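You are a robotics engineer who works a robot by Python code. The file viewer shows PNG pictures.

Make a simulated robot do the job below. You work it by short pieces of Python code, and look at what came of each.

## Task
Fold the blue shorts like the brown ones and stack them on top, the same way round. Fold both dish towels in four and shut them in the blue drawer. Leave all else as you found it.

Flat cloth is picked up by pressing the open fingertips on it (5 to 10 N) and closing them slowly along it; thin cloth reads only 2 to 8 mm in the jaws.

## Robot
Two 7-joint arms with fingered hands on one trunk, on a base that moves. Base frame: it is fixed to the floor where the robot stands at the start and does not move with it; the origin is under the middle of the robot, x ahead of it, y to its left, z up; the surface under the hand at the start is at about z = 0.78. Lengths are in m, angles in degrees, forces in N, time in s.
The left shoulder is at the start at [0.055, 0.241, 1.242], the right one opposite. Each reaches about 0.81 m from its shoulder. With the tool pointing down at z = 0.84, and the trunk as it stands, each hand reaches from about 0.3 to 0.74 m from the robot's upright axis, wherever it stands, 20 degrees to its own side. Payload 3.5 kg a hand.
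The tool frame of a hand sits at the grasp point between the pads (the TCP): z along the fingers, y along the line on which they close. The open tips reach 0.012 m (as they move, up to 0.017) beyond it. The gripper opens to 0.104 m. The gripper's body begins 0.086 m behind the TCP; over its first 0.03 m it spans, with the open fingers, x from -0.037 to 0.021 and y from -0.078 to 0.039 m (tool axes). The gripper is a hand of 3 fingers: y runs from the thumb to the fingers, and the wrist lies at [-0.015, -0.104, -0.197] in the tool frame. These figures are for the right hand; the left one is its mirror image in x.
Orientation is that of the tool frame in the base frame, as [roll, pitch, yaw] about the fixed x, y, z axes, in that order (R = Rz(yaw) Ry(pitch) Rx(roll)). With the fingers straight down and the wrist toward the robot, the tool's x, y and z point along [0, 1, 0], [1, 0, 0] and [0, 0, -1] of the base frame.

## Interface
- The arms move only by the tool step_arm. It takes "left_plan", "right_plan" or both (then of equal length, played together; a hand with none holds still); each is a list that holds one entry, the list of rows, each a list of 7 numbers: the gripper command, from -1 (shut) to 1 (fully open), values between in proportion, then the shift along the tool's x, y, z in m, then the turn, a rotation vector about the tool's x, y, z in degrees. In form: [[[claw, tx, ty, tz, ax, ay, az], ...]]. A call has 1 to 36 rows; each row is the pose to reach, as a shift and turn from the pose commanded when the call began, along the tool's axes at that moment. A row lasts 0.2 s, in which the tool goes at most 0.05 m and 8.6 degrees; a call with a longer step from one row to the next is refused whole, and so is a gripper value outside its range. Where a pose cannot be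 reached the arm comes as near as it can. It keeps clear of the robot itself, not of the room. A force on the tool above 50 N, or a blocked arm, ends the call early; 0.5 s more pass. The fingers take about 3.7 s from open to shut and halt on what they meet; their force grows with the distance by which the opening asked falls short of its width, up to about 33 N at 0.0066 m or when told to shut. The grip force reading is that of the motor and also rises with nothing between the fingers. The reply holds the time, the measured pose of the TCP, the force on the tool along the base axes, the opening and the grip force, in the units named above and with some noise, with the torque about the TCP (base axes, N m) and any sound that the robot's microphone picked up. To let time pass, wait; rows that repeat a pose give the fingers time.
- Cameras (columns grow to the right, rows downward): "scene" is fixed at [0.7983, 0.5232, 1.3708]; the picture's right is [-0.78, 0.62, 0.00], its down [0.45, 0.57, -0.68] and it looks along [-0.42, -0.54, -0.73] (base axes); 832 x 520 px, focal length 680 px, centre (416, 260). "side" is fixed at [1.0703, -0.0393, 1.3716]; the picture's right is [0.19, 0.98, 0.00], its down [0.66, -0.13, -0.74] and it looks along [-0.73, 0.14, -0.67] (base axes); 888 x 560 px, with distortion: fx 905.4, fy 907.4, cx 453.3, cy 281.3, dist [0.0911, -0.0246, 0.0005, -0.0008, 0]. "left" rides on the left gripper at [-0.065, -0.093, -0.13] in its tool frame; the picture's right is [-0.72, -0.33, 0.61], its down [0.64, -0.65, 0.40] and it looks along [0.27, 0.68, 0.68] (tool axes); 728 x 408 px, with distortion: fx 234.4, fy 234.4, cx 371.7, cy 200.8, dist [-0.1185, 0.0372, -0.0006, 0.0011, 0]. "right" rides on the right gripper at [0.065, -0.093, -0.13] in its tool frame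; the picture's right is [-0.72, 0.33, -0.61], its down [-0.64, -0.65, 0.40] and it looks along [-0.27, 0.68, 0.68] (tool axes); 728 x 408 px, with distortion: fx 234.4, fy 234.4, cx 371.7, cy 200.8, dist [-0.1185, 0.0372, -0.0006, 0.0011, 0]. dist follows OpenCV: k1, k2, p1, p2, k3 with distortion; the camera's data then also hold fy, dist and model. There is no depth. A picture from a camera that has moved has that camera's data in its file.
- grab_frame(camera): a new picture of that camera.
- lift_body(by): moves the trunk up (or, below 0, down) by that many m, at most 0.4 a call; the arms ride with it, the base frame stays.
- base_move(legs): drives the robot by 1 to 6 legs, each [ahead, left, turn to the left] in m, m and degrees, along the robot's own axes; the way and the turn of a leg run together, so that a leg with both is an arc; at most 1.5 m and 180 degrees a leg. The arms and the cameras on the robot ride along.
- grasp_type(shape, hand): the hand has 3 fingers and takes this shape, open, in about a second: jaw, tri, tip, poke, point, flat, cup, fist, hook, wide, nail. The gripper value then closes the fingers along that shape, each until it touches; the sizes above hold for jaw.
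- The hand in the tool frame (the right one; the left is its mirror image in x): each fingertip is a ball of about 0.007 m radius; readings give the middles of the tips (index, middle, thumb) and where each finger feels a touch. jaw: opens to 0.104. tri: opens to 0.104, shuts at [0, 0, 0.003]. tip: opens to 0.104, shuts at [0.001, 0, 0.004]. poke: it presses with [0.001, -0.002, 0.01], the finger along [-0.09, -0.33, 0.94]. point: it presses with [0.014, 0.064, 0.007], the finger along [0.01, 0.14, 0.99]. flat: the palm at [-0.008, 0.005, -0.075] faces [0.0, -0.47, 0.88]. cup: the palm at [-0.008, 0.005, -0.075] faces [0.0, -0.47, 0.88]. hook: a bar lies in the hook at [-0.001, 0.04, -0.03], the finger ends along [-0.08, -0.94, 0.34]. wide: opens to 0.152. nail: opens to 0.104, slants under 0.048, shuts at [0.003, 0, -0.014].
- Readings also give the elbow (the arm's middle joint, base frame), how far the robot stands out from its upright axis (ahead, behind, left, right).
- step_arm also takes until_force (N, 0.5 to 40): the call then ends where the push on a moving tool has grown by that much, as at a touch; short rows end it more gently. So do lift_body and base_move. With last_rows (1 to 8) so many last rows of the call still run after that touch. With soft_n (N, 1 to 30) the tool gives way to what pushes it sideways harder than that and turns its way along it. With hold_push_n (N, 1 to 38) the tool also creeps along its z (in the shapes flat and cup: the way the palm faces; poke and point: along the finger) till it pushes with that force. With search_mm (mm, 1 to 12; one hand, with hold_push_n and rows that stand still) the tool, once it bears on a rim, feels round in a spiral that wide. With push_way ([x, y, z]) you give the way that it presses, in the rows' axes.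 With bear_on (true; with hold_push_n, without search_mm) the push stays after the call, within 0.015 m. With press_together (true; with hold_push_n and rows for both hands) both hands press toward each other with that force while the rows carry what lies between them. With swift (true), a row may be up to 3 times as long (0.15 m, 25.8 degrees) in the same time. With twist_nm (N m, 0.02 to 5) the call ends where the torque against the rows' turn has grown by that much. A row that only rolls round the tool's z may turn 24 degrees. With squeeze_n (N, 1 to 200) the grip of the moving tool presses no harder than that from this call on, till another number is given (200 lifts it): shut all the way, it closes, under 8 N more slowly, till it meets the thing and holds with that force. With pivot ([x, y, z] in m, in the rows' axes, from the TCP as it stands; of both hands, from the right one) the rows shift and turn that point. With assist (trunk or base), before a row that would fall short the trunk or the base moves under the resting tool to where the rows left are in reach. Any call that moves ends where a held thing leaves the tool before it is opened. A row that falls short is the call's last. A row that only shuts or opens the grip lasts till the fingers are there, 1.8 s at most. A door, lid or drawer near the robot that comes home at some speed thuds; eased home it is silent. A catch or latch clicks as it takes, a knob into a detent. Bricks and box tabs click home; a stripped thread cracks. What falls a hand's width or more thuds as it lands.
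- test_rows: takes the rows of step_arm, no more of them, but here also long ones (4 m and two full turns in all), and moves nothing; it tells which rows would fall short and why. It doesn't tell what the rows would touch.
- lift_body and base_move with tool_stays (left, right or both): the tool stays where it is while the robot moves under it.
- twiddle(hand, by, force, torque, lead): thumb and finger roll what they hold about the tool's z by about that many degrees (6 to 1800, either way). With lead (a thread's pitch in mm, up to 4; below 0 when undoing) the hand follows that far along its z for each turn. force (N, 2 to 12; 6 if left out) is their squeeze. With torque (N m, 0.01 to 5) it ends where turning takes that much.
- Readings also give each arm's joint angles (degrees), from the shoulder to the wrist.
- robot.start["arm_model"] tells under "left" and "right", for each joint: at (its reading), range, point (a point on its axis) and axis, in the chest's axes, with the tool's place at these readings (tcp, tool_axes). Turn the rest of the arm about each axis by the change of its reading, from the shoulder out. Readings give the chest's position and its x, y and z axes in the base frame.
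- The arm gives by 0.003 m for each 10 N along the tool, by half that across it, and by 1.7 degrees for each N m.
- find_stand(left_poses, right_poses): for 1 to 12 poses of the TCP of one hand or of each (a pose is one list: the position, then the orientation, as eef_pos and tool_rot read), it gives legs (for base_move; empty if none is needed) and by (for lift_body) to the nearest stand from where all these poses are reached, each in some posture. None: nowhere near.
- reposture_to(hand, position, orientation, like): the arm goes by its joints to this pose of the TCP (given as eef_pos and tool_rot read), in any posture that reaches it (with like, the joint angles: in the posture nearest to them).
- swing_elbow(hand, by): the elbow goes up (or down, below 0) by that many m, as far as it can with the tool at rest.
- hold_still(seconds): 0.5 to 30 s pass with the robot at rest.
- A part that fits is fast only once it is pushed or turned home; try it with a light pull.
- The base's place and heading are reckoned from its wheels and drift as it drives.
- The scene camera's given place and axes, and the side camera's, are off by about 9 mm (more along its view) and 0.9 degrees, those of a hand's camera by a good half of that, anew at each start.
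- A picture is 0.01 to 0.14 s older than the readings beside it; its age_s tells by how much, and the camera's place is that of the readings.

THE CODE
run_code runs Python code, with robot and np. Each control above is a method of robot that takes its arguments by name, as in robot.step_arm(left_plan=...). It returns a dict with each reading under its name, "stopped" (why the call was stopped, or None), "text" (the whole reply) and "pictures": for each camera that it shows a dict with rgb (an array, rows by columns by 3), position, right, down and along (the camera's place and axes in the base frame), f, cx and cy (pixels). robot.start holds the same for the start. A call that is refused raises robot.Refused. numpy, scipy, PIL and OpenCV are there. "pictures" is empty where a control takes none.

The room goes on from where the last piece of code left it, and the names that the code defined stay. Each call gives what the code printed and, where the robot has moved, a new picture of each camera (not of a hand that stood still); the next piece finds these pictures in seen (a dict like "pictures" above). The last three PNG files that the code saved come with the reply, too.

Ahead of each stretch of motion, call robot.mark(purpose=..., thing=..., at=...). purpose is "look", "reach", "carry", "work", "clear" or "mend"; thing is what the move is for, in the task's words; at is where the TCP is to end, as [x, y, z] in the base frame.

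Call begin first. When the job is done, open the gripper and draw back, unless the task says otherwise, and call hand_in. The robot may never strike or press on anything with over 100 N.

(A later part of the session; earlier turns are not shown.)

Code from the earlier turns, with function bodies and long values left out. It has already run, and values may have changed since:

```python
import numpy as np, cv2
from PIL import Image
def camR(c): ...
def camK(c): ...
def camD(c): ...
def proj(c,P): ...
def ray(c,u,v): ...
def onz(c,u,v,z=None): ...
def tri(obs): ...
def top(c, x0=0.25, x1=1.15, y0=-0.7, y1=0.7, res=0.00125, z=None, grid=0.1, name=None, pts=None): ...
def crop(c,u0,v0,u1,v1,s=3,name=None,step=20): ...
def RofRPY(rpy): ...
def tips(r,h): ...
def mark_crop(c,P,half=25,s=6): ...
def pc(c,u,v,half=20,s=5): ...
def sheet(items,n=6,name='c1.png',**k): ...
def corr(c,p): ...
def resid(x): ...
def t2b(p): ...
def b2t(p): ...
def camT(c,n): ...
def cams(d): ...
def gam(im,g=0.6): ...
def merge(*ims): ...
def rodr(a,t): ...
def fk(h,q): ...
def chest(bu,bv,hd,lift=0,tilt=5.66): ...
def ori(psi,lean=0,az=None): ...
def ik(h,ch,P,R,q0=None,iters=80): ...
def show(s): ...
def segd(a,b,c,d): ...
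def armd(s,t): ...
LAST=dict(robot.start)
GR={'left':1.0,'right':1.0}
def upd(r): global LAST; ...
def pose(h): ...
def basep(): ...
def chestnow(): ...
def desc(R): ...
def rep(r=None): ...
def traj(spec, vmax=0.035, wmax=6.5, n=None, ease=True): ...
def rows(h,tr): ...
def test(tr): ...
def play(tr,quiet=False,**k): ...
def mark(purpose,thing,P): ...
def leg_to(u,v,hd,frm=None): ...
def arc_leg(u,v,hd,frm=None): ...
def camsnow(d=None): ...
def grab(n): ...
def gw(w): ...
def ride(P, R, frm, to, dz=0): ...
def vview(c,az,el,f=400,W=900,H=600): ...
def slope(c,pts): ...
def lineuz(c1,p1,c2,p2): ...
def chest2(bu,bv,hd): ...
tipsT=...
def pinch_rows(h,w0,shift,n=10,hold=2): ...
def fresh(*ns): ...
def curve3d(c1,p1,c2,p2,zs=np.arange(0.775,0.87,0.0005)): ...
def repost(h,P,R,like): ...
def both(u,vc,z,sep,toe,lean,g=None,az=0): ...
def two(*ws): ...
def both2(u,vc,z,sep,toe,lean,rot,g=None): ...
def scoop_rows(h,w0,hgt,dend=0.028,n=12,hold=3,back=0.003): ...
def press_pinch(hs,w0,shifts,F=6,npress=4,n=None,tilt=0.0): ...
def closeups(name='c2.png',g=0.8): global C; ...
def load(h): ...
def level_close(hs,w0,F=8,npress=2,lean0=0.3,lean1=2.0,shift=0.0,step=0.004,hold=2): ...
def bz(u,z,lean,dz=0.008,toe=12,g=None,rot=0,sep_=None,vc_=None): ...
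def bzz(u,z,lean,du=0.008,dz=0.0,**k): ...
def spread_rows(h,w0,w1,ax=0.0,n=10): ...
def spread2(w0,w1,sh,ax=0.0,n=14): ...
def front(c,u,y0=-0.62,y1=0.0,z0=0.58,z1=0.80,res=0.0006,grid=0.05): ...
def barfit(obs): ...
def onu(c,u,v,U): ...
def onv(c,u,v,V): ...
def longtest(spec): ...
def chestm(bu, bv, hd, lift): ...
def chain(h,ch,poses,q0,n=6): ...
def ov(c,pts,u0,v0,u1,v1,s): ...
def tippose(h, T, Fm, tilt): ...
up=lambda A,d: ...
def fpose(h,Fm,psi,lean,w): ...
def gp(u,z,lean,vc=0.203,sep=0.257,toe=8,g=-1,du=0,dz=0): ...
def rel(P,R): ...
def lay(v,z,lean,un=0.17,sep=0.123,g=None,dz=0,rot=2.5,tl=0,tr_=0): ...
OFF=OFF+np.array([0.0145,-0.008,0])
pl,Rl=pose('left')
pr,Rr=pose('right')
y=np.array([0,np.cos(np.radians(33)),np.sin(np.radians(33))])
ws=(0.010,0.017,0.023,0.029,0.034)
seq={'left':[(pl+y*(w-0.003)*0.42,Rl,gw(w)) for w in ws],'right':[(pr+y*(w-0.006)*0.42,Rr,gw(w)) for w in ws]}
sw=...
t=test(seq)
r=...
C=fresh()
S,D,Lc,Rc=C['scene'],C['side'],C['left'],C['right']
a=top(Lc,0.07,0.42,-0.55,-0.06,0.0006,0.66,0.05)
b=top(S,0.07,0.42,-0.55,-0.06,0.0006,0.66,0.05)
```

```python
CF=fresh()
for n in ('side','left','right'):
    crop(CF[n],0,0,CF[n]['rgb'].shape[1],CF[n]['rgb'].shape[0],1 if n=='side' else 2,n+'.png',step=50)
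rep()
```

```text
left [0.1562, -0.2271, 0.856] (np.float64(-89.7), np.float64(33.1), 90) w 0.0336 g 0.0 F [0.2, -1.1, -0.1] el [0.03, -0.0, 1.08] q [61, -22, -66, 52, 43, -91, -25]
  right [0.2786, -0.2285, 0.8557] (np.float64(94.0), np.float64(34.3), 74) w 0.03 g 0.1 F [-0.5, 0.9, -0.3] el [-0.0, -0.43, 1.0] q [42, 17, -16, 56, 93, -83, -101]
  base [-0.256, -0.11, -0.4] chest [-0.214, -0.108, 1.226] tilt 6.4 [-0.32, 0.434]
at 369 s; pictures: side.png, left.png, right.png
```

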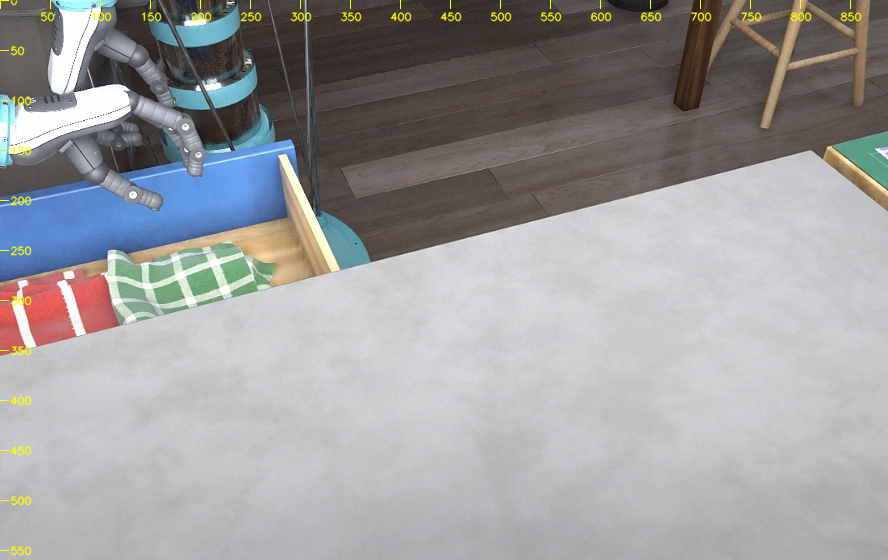

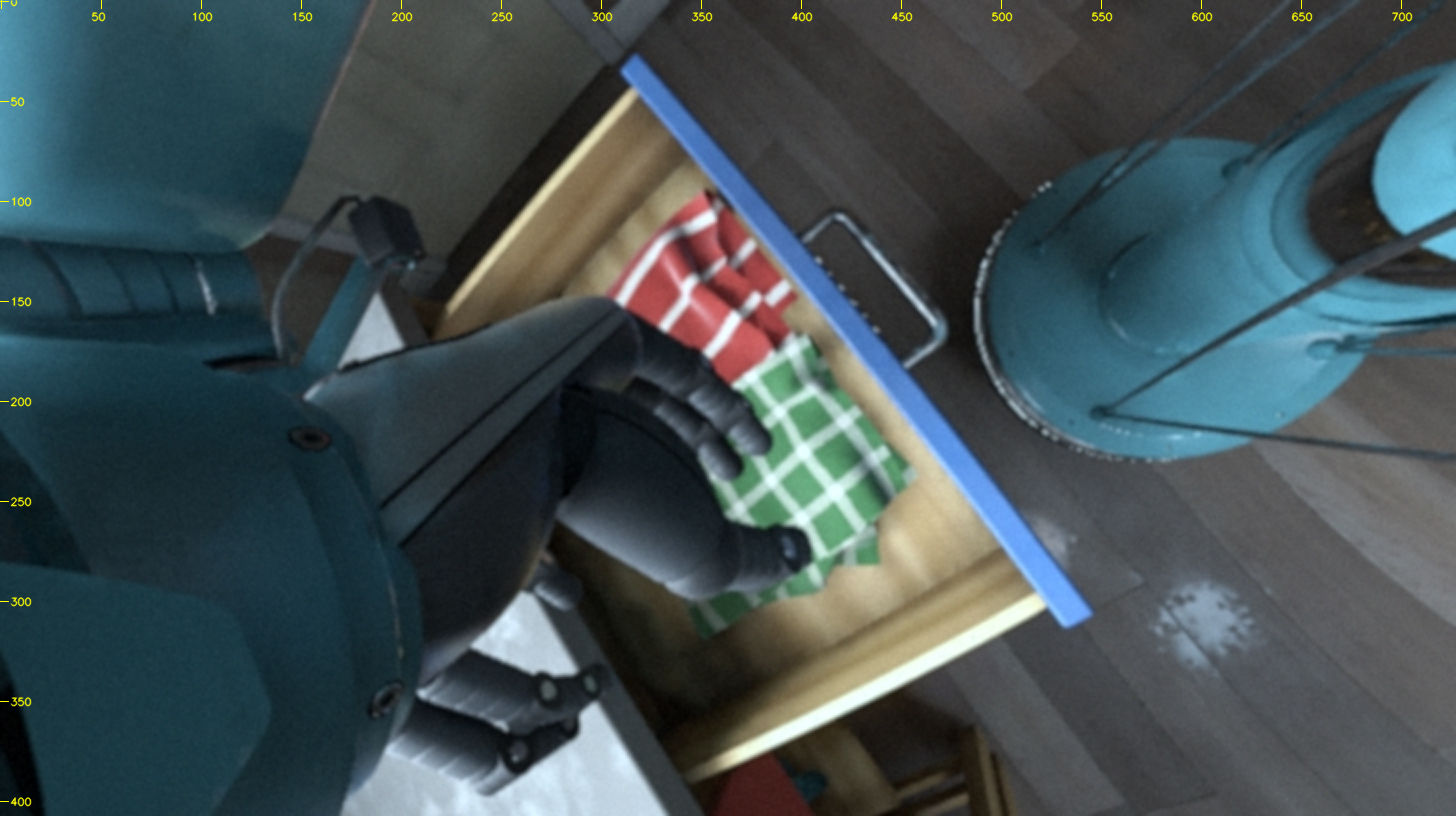

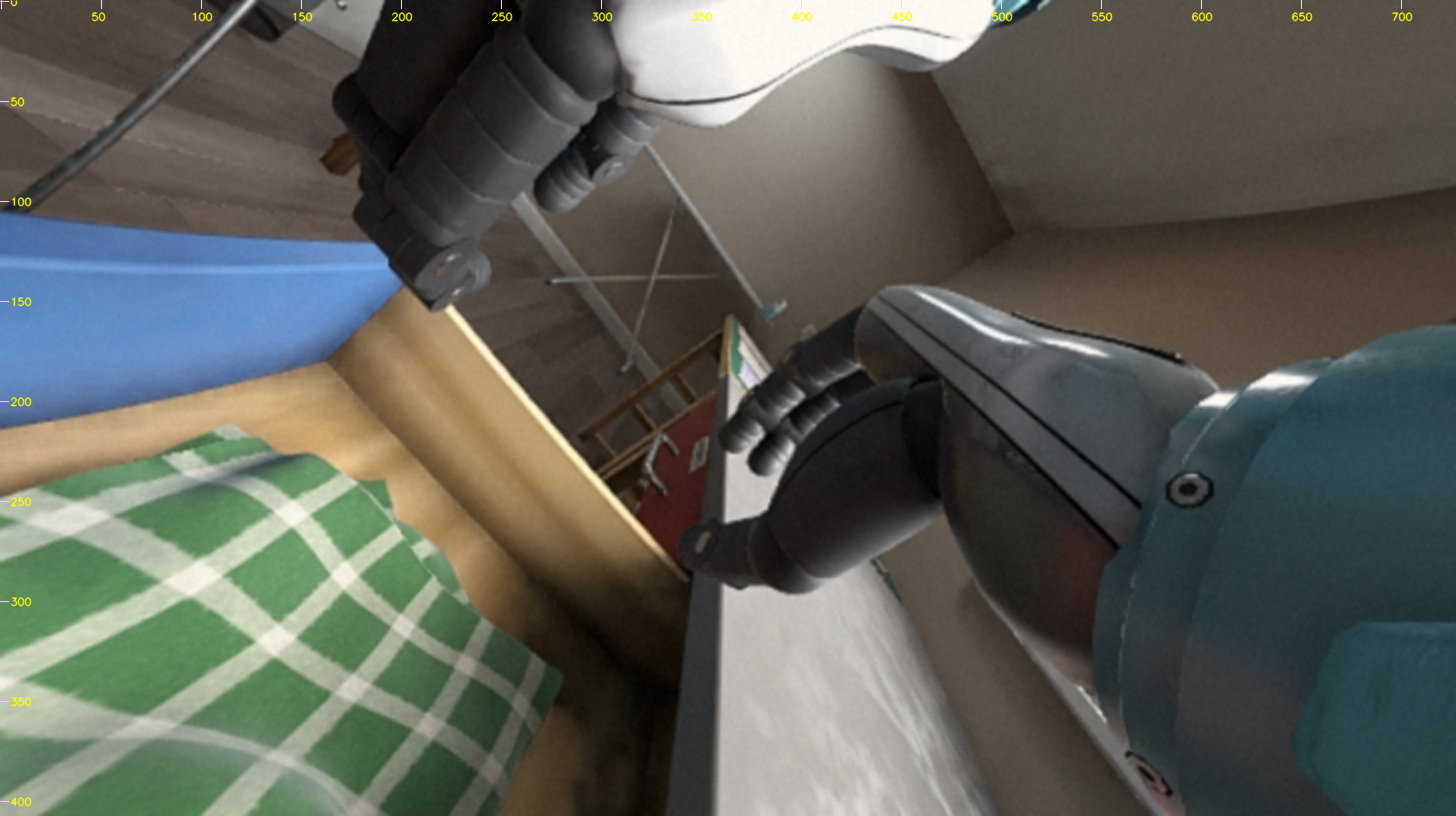

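```python
c=CF['left']
for px in [(418,107),(470,167)]:
    print('bar',onz(c,*px,0.682).round(4))
for px in [(318,27),(546,306),(310,35),(533,314)]:
    print('front',onz(c,*px,0.748).round(4))
crop(c,380,80,500,200,6,'a.png',step=10)
H=np.array([0.047,-0.31,0.682]); Rh=ori(0,45); zh=Rh[:,2]
print(Rh.round(3))
pL,RL=pose('left'); pR,RR=pose('right')
spec={'left':[((0.17,-0.12,0.90),ori(-70,25,90),None),((0.21,0.0,0.935),ori(-45,12,90),None),((0.25,0.09,0.95),ori(-25),None)],
      'right':[((0.19,-0.29,0.865),ori(55,22,60),None),((0.04,-0.31,0.81),ori(14,28),None),(H-zh*0.06,Rh,gw(0.032))]}
tr=traj(spec)
test(tr)
for (a,Ra,_),(b,Rb,_) in zip(tr['left'],tr['right']):
    print(a.round(3),b.round(3),desc(Rb))
```

```text
bar [ 0.0454 -0.3559  0.682 ]
bar [ 0.0494 -0.2413  0.682 ]
front [ 0.0732 -0.5256  0.748 ]
front [ 0.0908 -0.0747  0.748 ]
front [ 0.0889 -0.5275  0.748 ]
front [ 0.1063 -0.0744  0.748 ]
[[ 0.     0.707  0.707]
 [ 1.     0.     0.   ]
 [ 0.     0.707 -0.707]]
20 rows: every row is in reach
left fingertips at the last pose, as now bent (base frame): [[0.25, 0.117, 0.946], [0.254, 0.133, 0.946], [0.204, 0.134, 0.947]]
right fingertips at the last pose, as now bent (base frame): [[0.086, -0.303, 0.738], [0.089, -0.32, 0.738], [0.053, -0.316, 0.704]]
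[ 0.156 -0.224  0.857] [ 0.277 -0.231  0.857] (np.float64(92.8), np.float64(34.0), 74)
[ 0.157 -0.215  0.862] [ 0.271 -0.238  0.859] (np.float64(89.2), np.float64(33.0), 72)
[ 0.158 -0.2    0.869] [ 0.26  -0.249  0.861] (np.float64(83.5), np.float64(31.4), 70)
[ 0.16  -0.184  0.876] [ 0.248 -0.26   0.863] (np.float64(77.6), np.float64(29.6), 68)
[ 0.162 -0.167  0.882] [ 0.234 -0.27   0.864] (np.float64(71.7), np.float64(27.7), 65)
[ 0.164 -0.151  0.889] [ 0.22  -0.278  0.865] (np.float64(65.9), np.float64(25.8), 63)
[ 0.167 -0.135  0.895] [ 0.204 -0.285  0.865] (np.float64(60.1), np.float64(23.8), 61)
[ 0.17  -0.118  0.901] [ 0.188 -0.291  0.865] (np.float64(54.3), np.float64(22.1), 59)
[ 0.174 -0.102  0.906] [ 0.169 -0.295  0.863] (np.float64(48.5), np.float64(22.8), 52)
[ 0.179 -0.085  0.912] [ 0.146 -0.299  0.858] (np.float64(42.7), np.float64(23.6), 45)
[ 0.184 -0.069  0.917] [ 0.121 -0.303  0.851] (np.float64(36.8), np.float64(24.5), 38)
[ 0.19  -0.052  0.922] [ 0.096 -0.306  0.842] (np.float64(31.0), np.float64(25.4), 31)
[ 0.196 -0.035  0.927] [ 0.073 -0.308  0.832] (np.float64(25.1), np.float64(26.3), 25)
[ 0.204 -0.017  0.931] [ 0.053 -0.31   0.82 ] (np.float64(19.2), np.float64(27.2), 19)
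[0.211 0.003 0.936] [ 0.038 -0.31   0.808] (np.float64(13.5), np.float64(28.6), 13)
[0.22  0.024 0.94 ] [ 0.027 -0.31   0.792] (np.float64(10.1), np.float64(32.9), 9)
[0.23  0.047 0.944] [ 0.017 -0.31   0.77 ] (np.float64(6.5), np.float64(37.3), 6)
[0.241 0.07  0.947] [ 0.009 -0.31   0.746] (np.float64(3.0), np.float64(41.5), 2)
[0.248 0.085 0.949] [ 0.006 -0.31   0.73 ] (np.float64(0.8), np.float64(44.1), 1)
[0.25 0.09 0.95] [ 0.005 -0.31   0.724] (np.float64(-0.0), np.float64(45.0), 0)
at 369 s; pictures: scene, side, a.png
```

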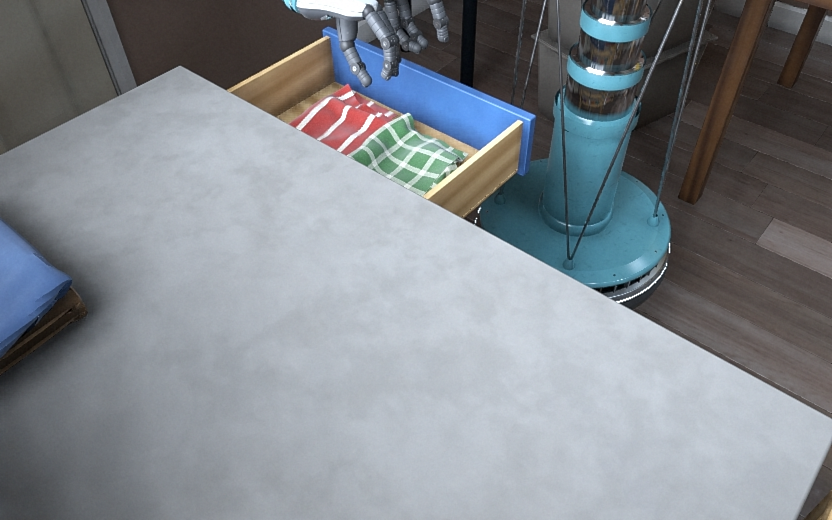

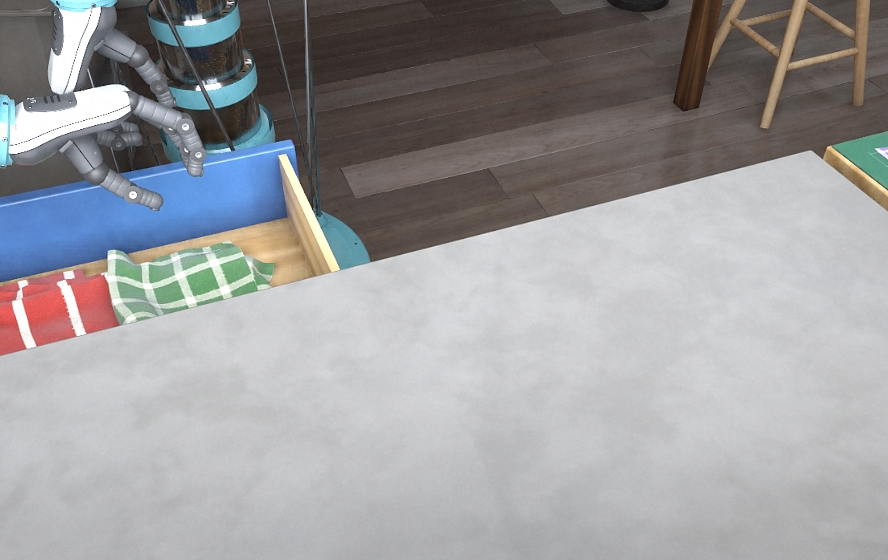

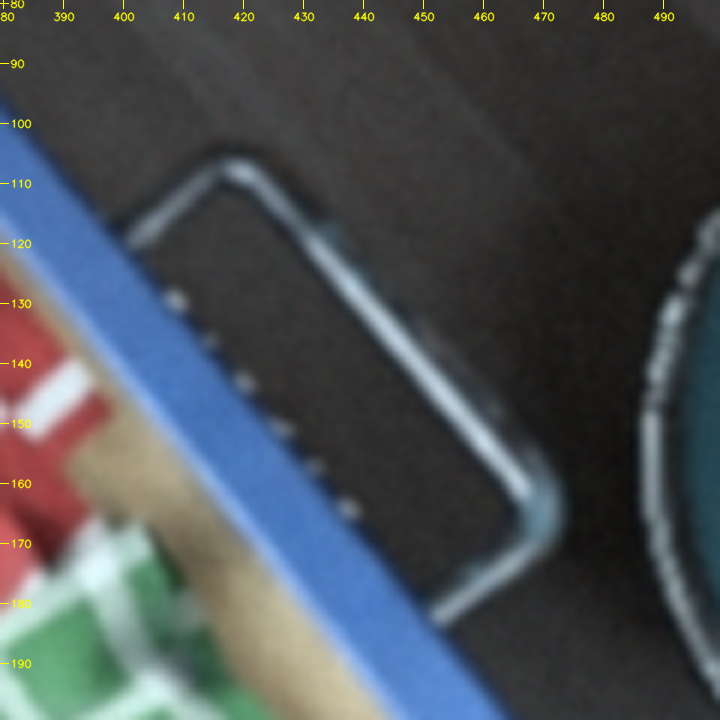

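```python
H=np.array([0.047,-0.30,0.682]); Rh=ori(-2,45); zh=Rh[:,2]
spec={'left':[((0.17,-0.12,0.90),ori(-70,25,90),None),((0.21,0.0,0.935),ori(-45,12,90),None),((0.25,0.09,0.95),ori(-25),None)],
      'right':[((0.19,-0.28,0.865),ori(55,22,60),None),((0.04,-0.30,0.81),ori(12,28),None),(H-zh*0.055,Rh,gw(0.032))]}
tr=traj(spec)
r=test(tr)
if 'every row is in reach' in r['text']:
    mark('reach','blue drawer handle',H)
    play(tr)
    CH=fresh()
    Image.fromarray(ov(CH['right'],[H+np.array([0.039*t,t,0]) for t in np.linspace(-0.055,0.055,7)],200,100,560,380,3)).save('a.png')
```

```text
20 rows: every row is in reach
left fingertips at the last pose, as now bent (base frame): [[0.25, 0.117, 0.946], [0.254, 0.133, 0.946], [0.204, 0.134, 0.947]]
right fingertips at the last pose, as now bent (base frame): [[0.087, -0.292, 0.735], [0.09, -0.308, 0.735], [0.054, -0.303, 0.7]]
stopped: None | clock 374.2
  left joints allow a turn about the tool's z of : [190.0, -60.0]
  right joints allow a turn about the tool's z of : [30.0, -270.0]
  left [0.2502, 0.0895, 0.9496] (np.float64(-24.8), np.float64(0.1), 155) w 0.0336 g 0.1 F [-0.6, 0.1, 0.2] el [-0.03, 0.34, 1.08] q [50, 47, -46, 114, 49, -74, 26]
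  right [0.0078, -0.3, 0.7209] (np.float64(-1.9), np.float64(44.9), -2) w 0.03 g 0.0 F [0.4, -0.5, -0.8] el [-0.39, -0.37, 0.99] q [-38, 6, -13, 94, 27, 37, -25]
  base [-0.256, -0.11, -0.4] chest [-0.214, -0.108, 1.226] tilt 6.4 [-0.32, 0.434]
at 374 s; pictures: scene, right, left, side, a.png
```

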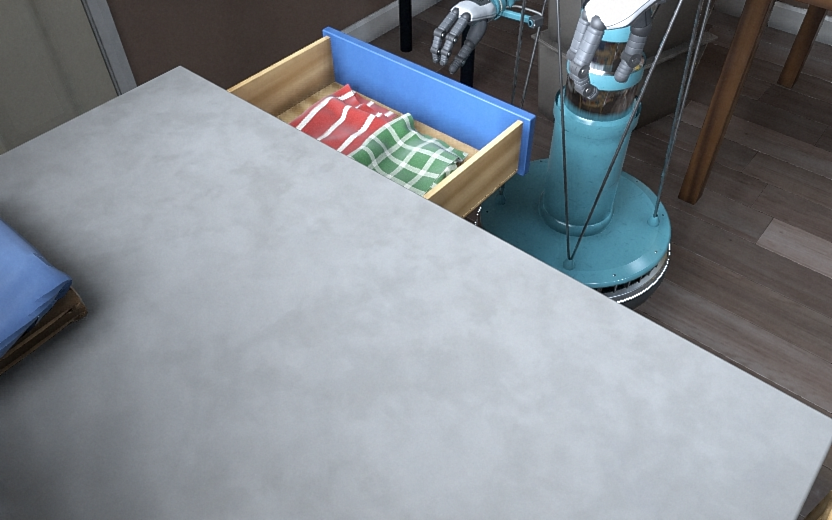

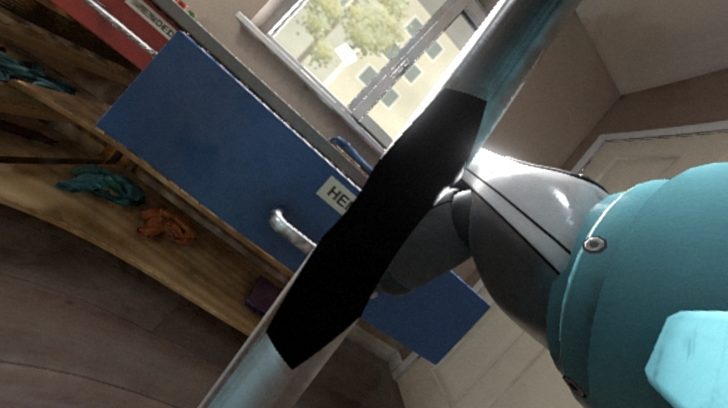

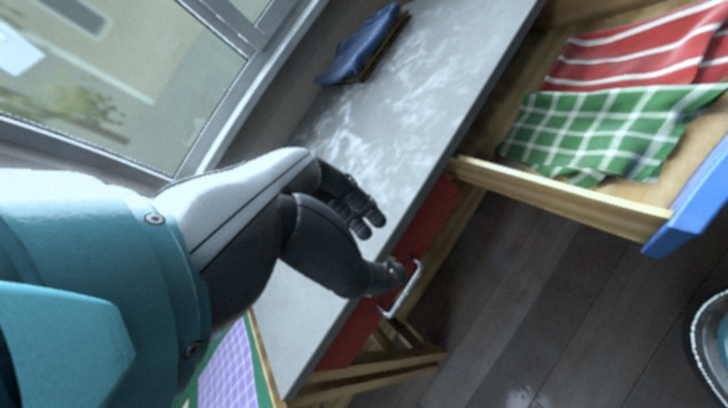

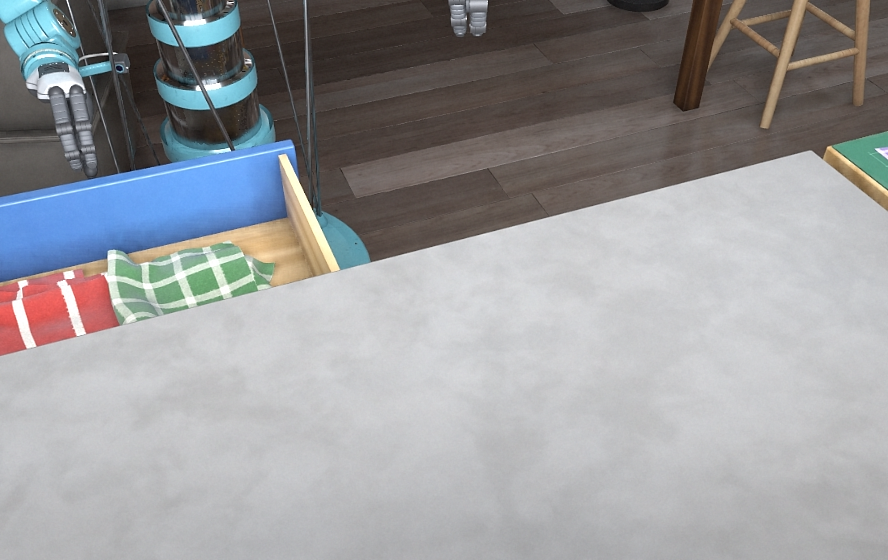

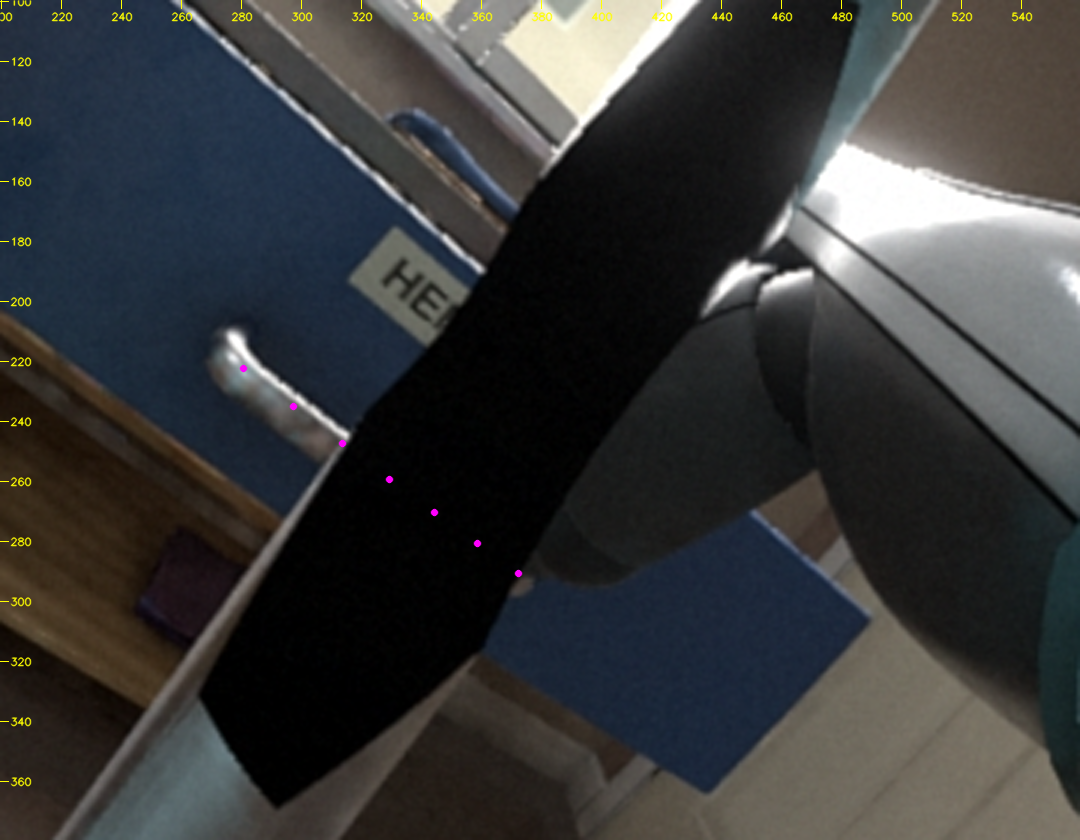

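```python
crop(CH['side'],0,0,240,200,5,'a.png')
crop(CH['scene'],400,0,720,280,4,'b.png')
print(CH['right']['position'], CH['right']['along'])
print(LAST['text'])
```

```text
[-0.1543705  -0.23011994  0.74952303] [ 0.95413319 -0.29914147 -0.00586427]
clock: 374.2
left_eef_pos: [0.2284, 0.1287, 0.9496]
left_tool_rot: [-179.9, 0.0, 76.7]
left_contact_force: [-0.6, 0.0, 0.2]
left_torque: [-0.01, -0.08, 0.01]
left_width: 0.0336
left_grip_force: 0.1
left_shape: jaw
left_fingertips: [[-0.0062, 0.024, 0.0038], [0.0103, 0.0239, 0.0038], [-0.0001, -0.025, 0.0032]]
left_joint angles: [50.1, 47.2, -45.8, 113.9, 48.7, -73.6, 25.9]
left_elbow: [-0.095, 0.318, 1.078]
right_eef_pos: [0.0685, -0.3013, 0.7209]
right_tool_rot: [135.1, 0.0, 99.6]
right_contact_force: [0.5, -0.4, -0.8]
right_torque: [0.03, -0.04, 0.07]
right_width: 0.03
right_grip_force: 0.0
right_shape: jaw
right_fingertips: [[0.0064, 0.0242, 0.0037], [-0.0109, 0.0242, 0.0039], [0.0003, -0.0244, 0.0039]]
right_joint angles: [-38.5, 5.6, -13.4, 93.8, 26.8, 37.4, -25.4]
right_elbow: [-0.304, -0.45, 0.991]
left joints allow a turn about the tool's z of: [190.0, -60.0]
right joints allow a turn about the tool's z of: [30.0, -270.0]
trunk travel left (down, up): [-0.32, 0.434]
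robot x, y, heading: [-0.2276, -0.1672, 11.1]
stands out: [0.57, 0.24, 0.52, 0.32]
chest position: [-0.1872, -0.1576, 1.2256]
chest axes: [[0.9735, 0.1991, -0.1122], [-0.2003, 0.9797, 0.0001], [0.1099, 0.0224, 0.9937]]
at 374 s; pictures: a.png, b.png
```

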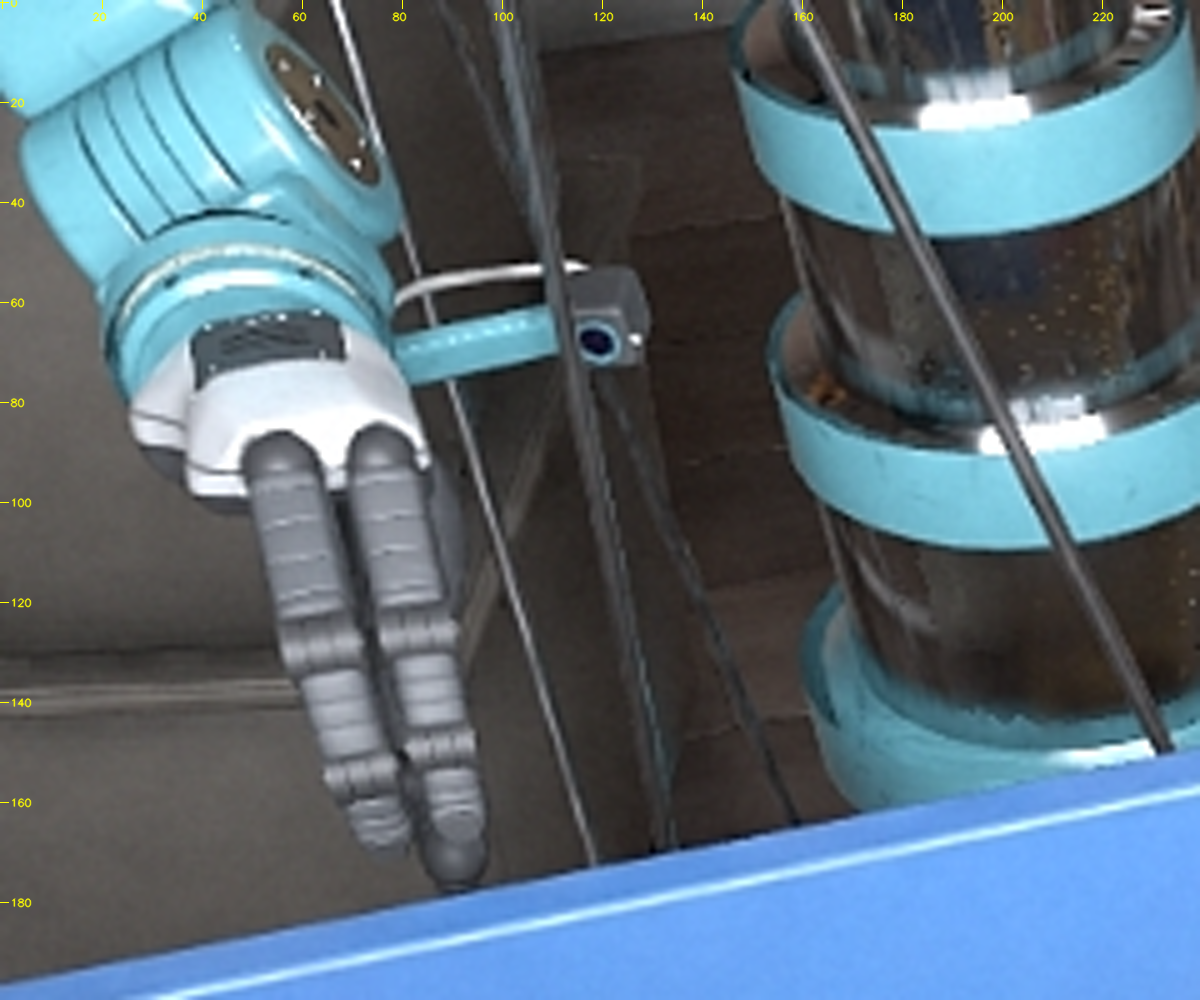

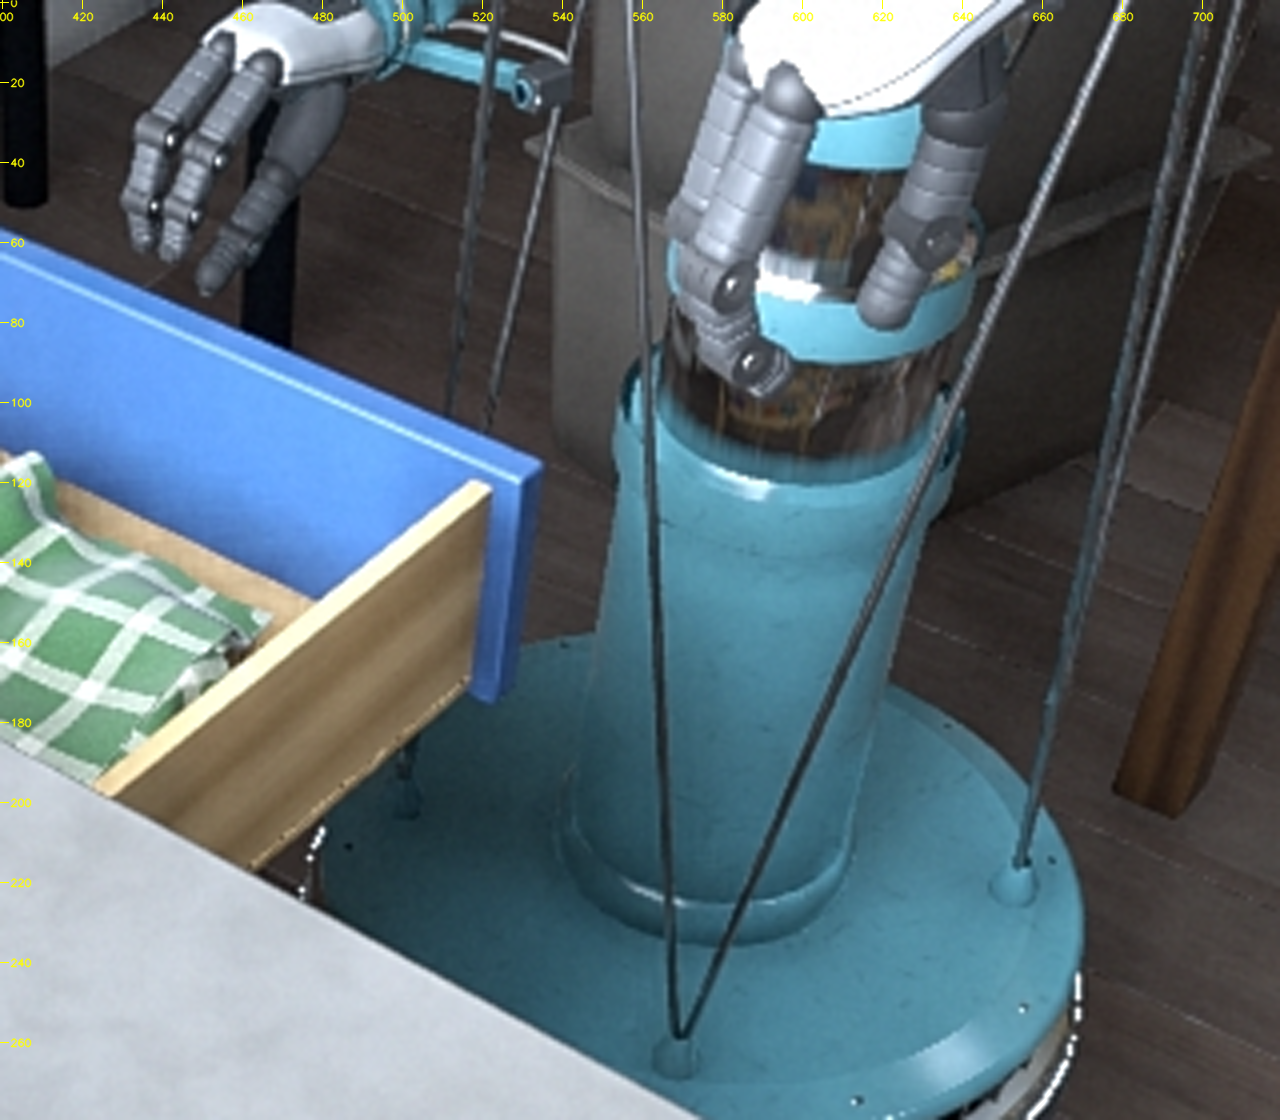

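```python
def plane(c,a,b):
    n=np.cross(ray(c,*a),ray(c,*b)); n/=np.linalg.norm(n); return n,n@np.array(c['position'])
def line2(ps):
    A=np.array([p[0] for p in ps]); b=np.array([p[1] for p in ps])
    out=[]
    for z in (0.3,0.5,0.65,0.7,0.75,0.8,0.9,1.0):
        x=np.linalg.lstsq(A[:,:2],b-A[:,2]*z,rcond=None)[0]; out.append([*x,z])
    return np.array(out)
p1=plane(CH['scene'],(523.3,0),(511.8,103)); p2=plane(CH['side'],(104.5,0),(132,168)); p3=plane(CH['right'],(531,20),(255,390))
print(line2([p1,p2]).round(3)); print(line2([p1,p3]).round(3))
p1b=plane(CH['scene'],(544,0),(521.5,106)); p2b=plane(CH['side'],(67,0),(118,171))
print(line2([p1b,p2b]).round(3))
camT=np.array([0.065,-0.093,-0.13])
print('cam tri',tri([(CH['scene'],530,22),(CH['side'],119,67.5)]))
for P,R,g in tr['right'][-9:]: print((P+R@camT).round(3))
```

```text
[[-0.192 -0.289  0.3  ]
 [-0.164 -0.27   0.5  ]
 [-0.143 -0.257  0.65 ]
 [-0.136 -0.252  0.7  ]
 [-0.129 -0.247  0.75 ]
 [-0.122 -0.243  0.8  ]
 [-0.107 -0.234  0.9  ]
 [-0.093 -0.224  1.   ]]
[[-0.16  -0.27   0.3  ]
 [-0.143 -0.258  0.5  ]
 [-0.13  -0.249  0.65 ]
 [-0.126 -0.246  0.7  ]
 [-0.122 -0.244  0.75 ]
 [-0.118 -0.241  0.8  ]
 [-0.109 -0.235  0.9  ]
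 [-0.101 -0.229  1.   ]]
[[-0.193 -0.284  0.3  ]
 [-0.227 -0.283  0.5  ]
 [-0.252 -0.283  0.65 ]
 [-0.261 -0.283  0.7  ]
 [-0.269 -0.283  0.75 ]
 [-0.278 -0.282  0.8  ]
 [-0.295 -0.282  0.9  ]
 [-0.311 -0.282  1.   ]]
cam tri (array([-0.15251122, -0.24218079,  0.75079075]), [0.0005506983135502357, 0.0005506983135498221])
[-0.058 -0.309  0.92 ]
[-0.083 -0.295  0.908]
[-0.102 -0.281  0.894]
[-0.114 -0.266  0.88 ]
[-0.128 -0.256  0.851]
[-0.138 -0.246  0.816]
[-0.145 -0.237  0.779]
[-0.147 -0.23   0.755]
[-0.147 -0.228  0.747]
at 374 s; pictures: none, as the robot has not moved
```

```python
print(barfit([(CF['left'],444,135),(CH['right'],296,238)]))
H2=np.array([0.0465,-0.325,0.680]); Rh2=ori(3,45); z2=Rh2[:,2]
tr=traj({'right':[(np.array([0.010,-0.326,0.717]),Rh2,None),(H2+z2*0.004,Rh2,None)]},vmax=0.012)
for P,R,g in tr['right']: print(P.round(3),(P+R@camT).round(3))
r=test(tr)
if 'every row is in reach' in r['text']:
    mark('reach','blue drawer handle',H2)
    play(tr,until_force=8)
    CH2=fresh()
    Image.fromarray(ov(CH2['right'],[H+np.array([0.039*t,t,-0.002]) for t in np.linspace(-0.055,0.055,7)],200,100,560,380,3)).save('a.png')
    crop(CH2['side'],0,0,240,200,4,'b.png')
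```

```text
[0.0457901  0.68009985]
[ 0.008 -0.303  0.721] [-0.148 -0.234  0.747]
[ 0.008 -0.314  0.72 ] [-0.149 -0.249  0.746]
[ 0.009 -0.325  0.718] [-0.151 -0.266  0.744]
[ 0.012 -0.326  0.714] [-0.149 -0.269  0.741]
[ 0.018 -0.326  0.708] [-0.143 -0.269  0.734]
[ 0.027 -0.326  0.699] [-0.134 -0.269  0.725]
[ 0.038 -0.325  0.688] [-0.122 -0.269  0.714]
[ 0.047 -0.325  0.68 ] [-0.114 -0.268  0.706]
[ 0.049 -0.325  0.677] [-0.112 -0.268  0.703]
9 rows: every row is in reach
right fingertips at the last pose, as now bent (base frame): [[0.132, -0.306, 0.691], [0.135, -0.323, 0.69], [0.101, -0.321, 0.657]]
stopped: None | clock 378.0
  right joints allow a turn about the tool's z of : [40.0, -300.0]
  left [0.2502, 0.0894, 0.9497] (np.float64(-24.9), np.float64(0.1), 155) w 0.0336 g 0.1 F [-0.5, 0.2, 0.7] el [-0.03, 0.34, 1.08] q [50, 47, -46, 114, 49, -74, 26]
  right [0.0493, -0.3248, 0.6764] (np.float64(2.6), np.float64(45.0), 3) w 0.03 g 0.0 F [0.2, -0.5, -0.6] el [-0.33, -0.4, 0.96] q [-26, 12, -15, 80, 26, 39, -17]
  base [-0.256, -0.11, -0.4] chest [-0.214, -0.108, 1.226] tilt 6.4 [-0.32, 0.434]
Traceback (most recent call last):
  File "code155", line 9, in <module>
    CH2=fresh()
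  File "code27", line 2, in fresh
    def fresh(*ns): return {n:grab(n) for n in (ns or ('scene','side','left','right'))}
                              ~~~~^^^
  File "code10", line 87, in grab
    r=robot.grab_frame(camera=n); return camsnow(r['pictures'])[n]
                                         ~~~~~~~^^^^^^^^^^^^^^^
  File "code10", line 82, in camsnow
    c=camT(c,n)
TypeError: 'numpy.ndarray' object is not callable
at 378 s; pictures: scene, right, side
```

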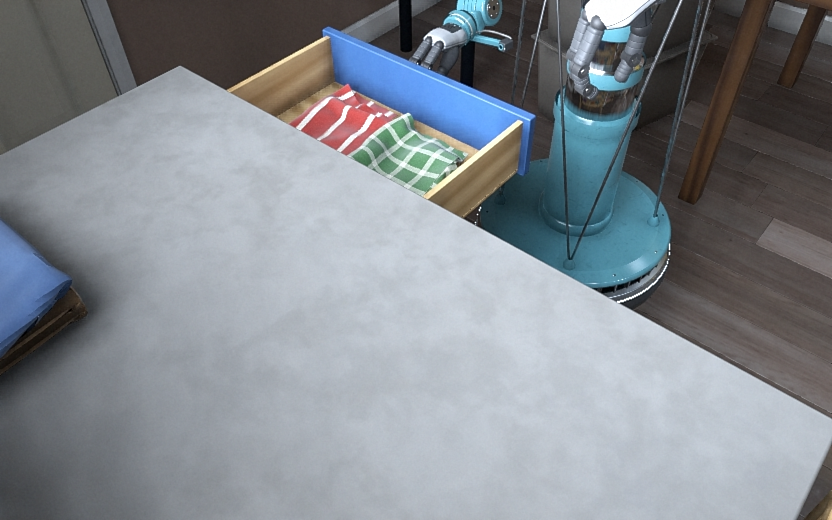

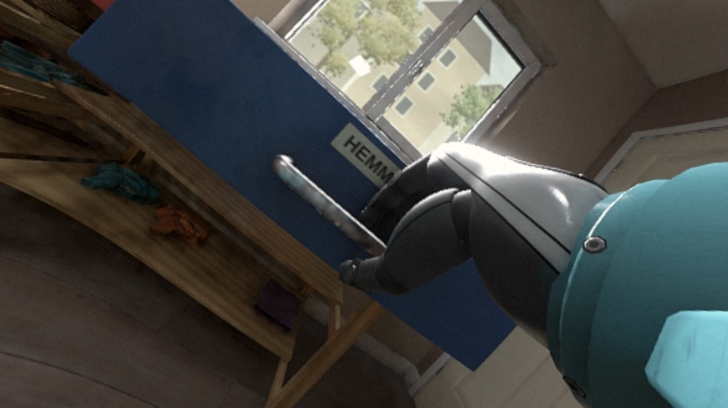

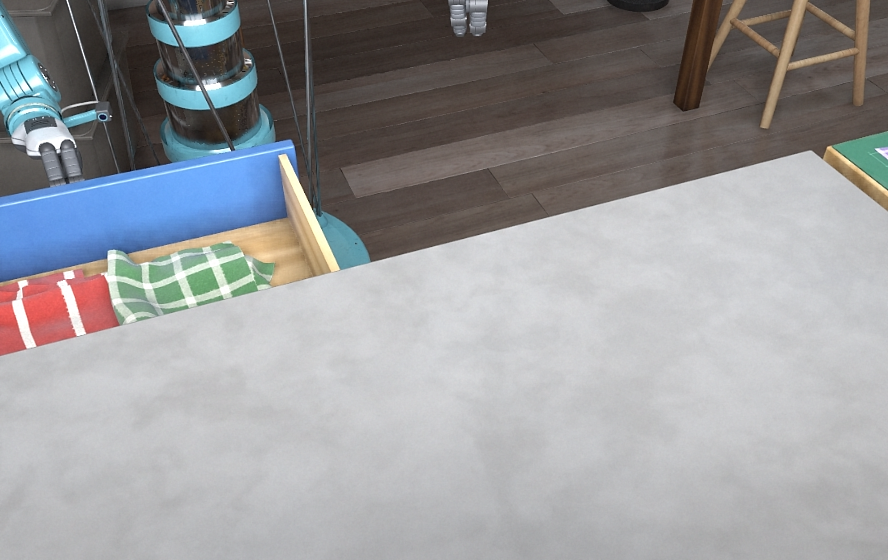

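```python
import linecache
import ast
found=[]
for i in range(1,160):
    s=''.join(linecache.getlines('code%d'%i))
    if 'def camT' in s:
        for nd in ast.parse(s).body:
            if isinstance(nd,ast.FunctionDef) and nd.name=='camT':
                found.append((i,ast.get_source_segment(s,nd)))
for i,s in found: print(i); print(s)
exec(found[-1][1])
CH2=fresh()
Image.fromarray(ov(CH2['right'],[H+np.array([0.039*t,t,-0.002]) for t in np.linspace(-0.055,0.055,7)],200,100,560,380,3)).save('a.png')
print(barfit([(CF['left'],444,135),(CH2['right'],330,207)]))
print(tipsT('right'))
```

```text
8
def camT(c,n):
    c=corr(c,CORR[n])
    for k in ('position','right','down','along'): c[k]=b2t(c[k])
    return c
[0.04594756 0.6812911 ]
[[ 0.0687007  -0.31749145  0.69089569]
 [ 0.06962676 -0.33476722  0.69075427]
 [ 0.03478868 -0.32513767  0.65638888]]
at 378 s; pictures: a.png
```

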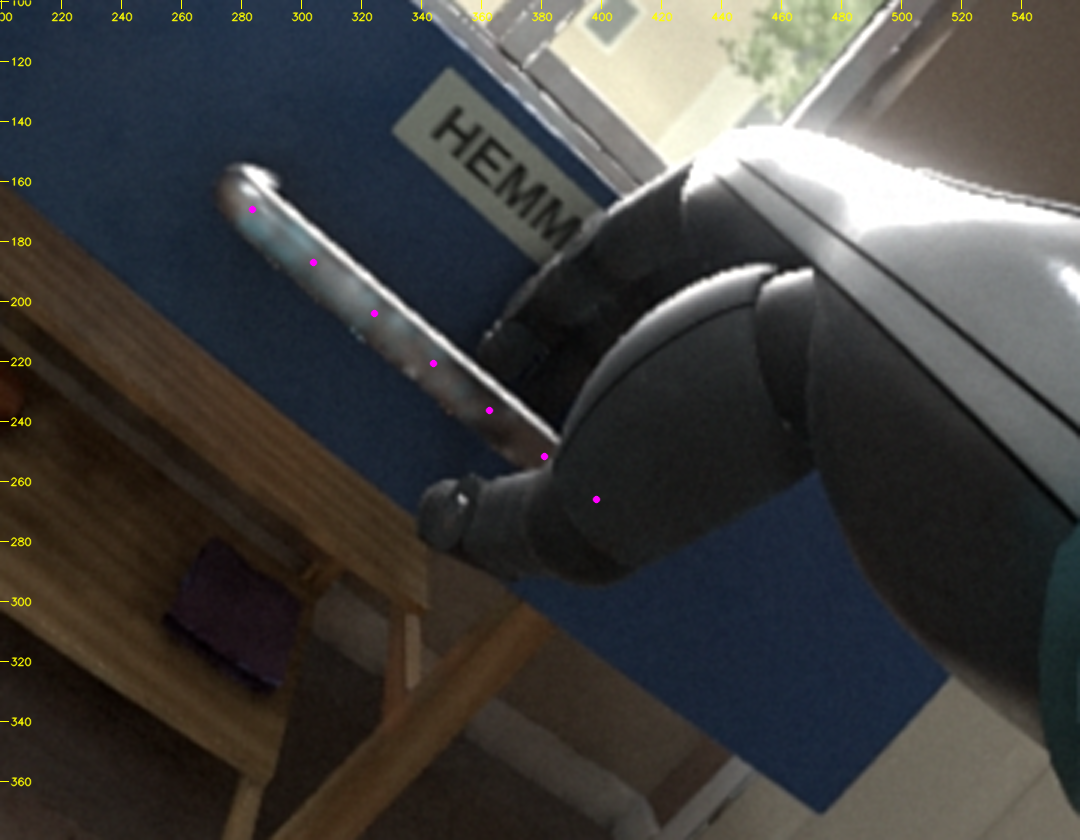

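```python
crop(CH2['left'],470,0,728,220,5,'a.png')
crop(CH2['scene'],270,60,500,220,5,'b.png')
```

```text
at 378 s; pictures: a.png, b.png
```

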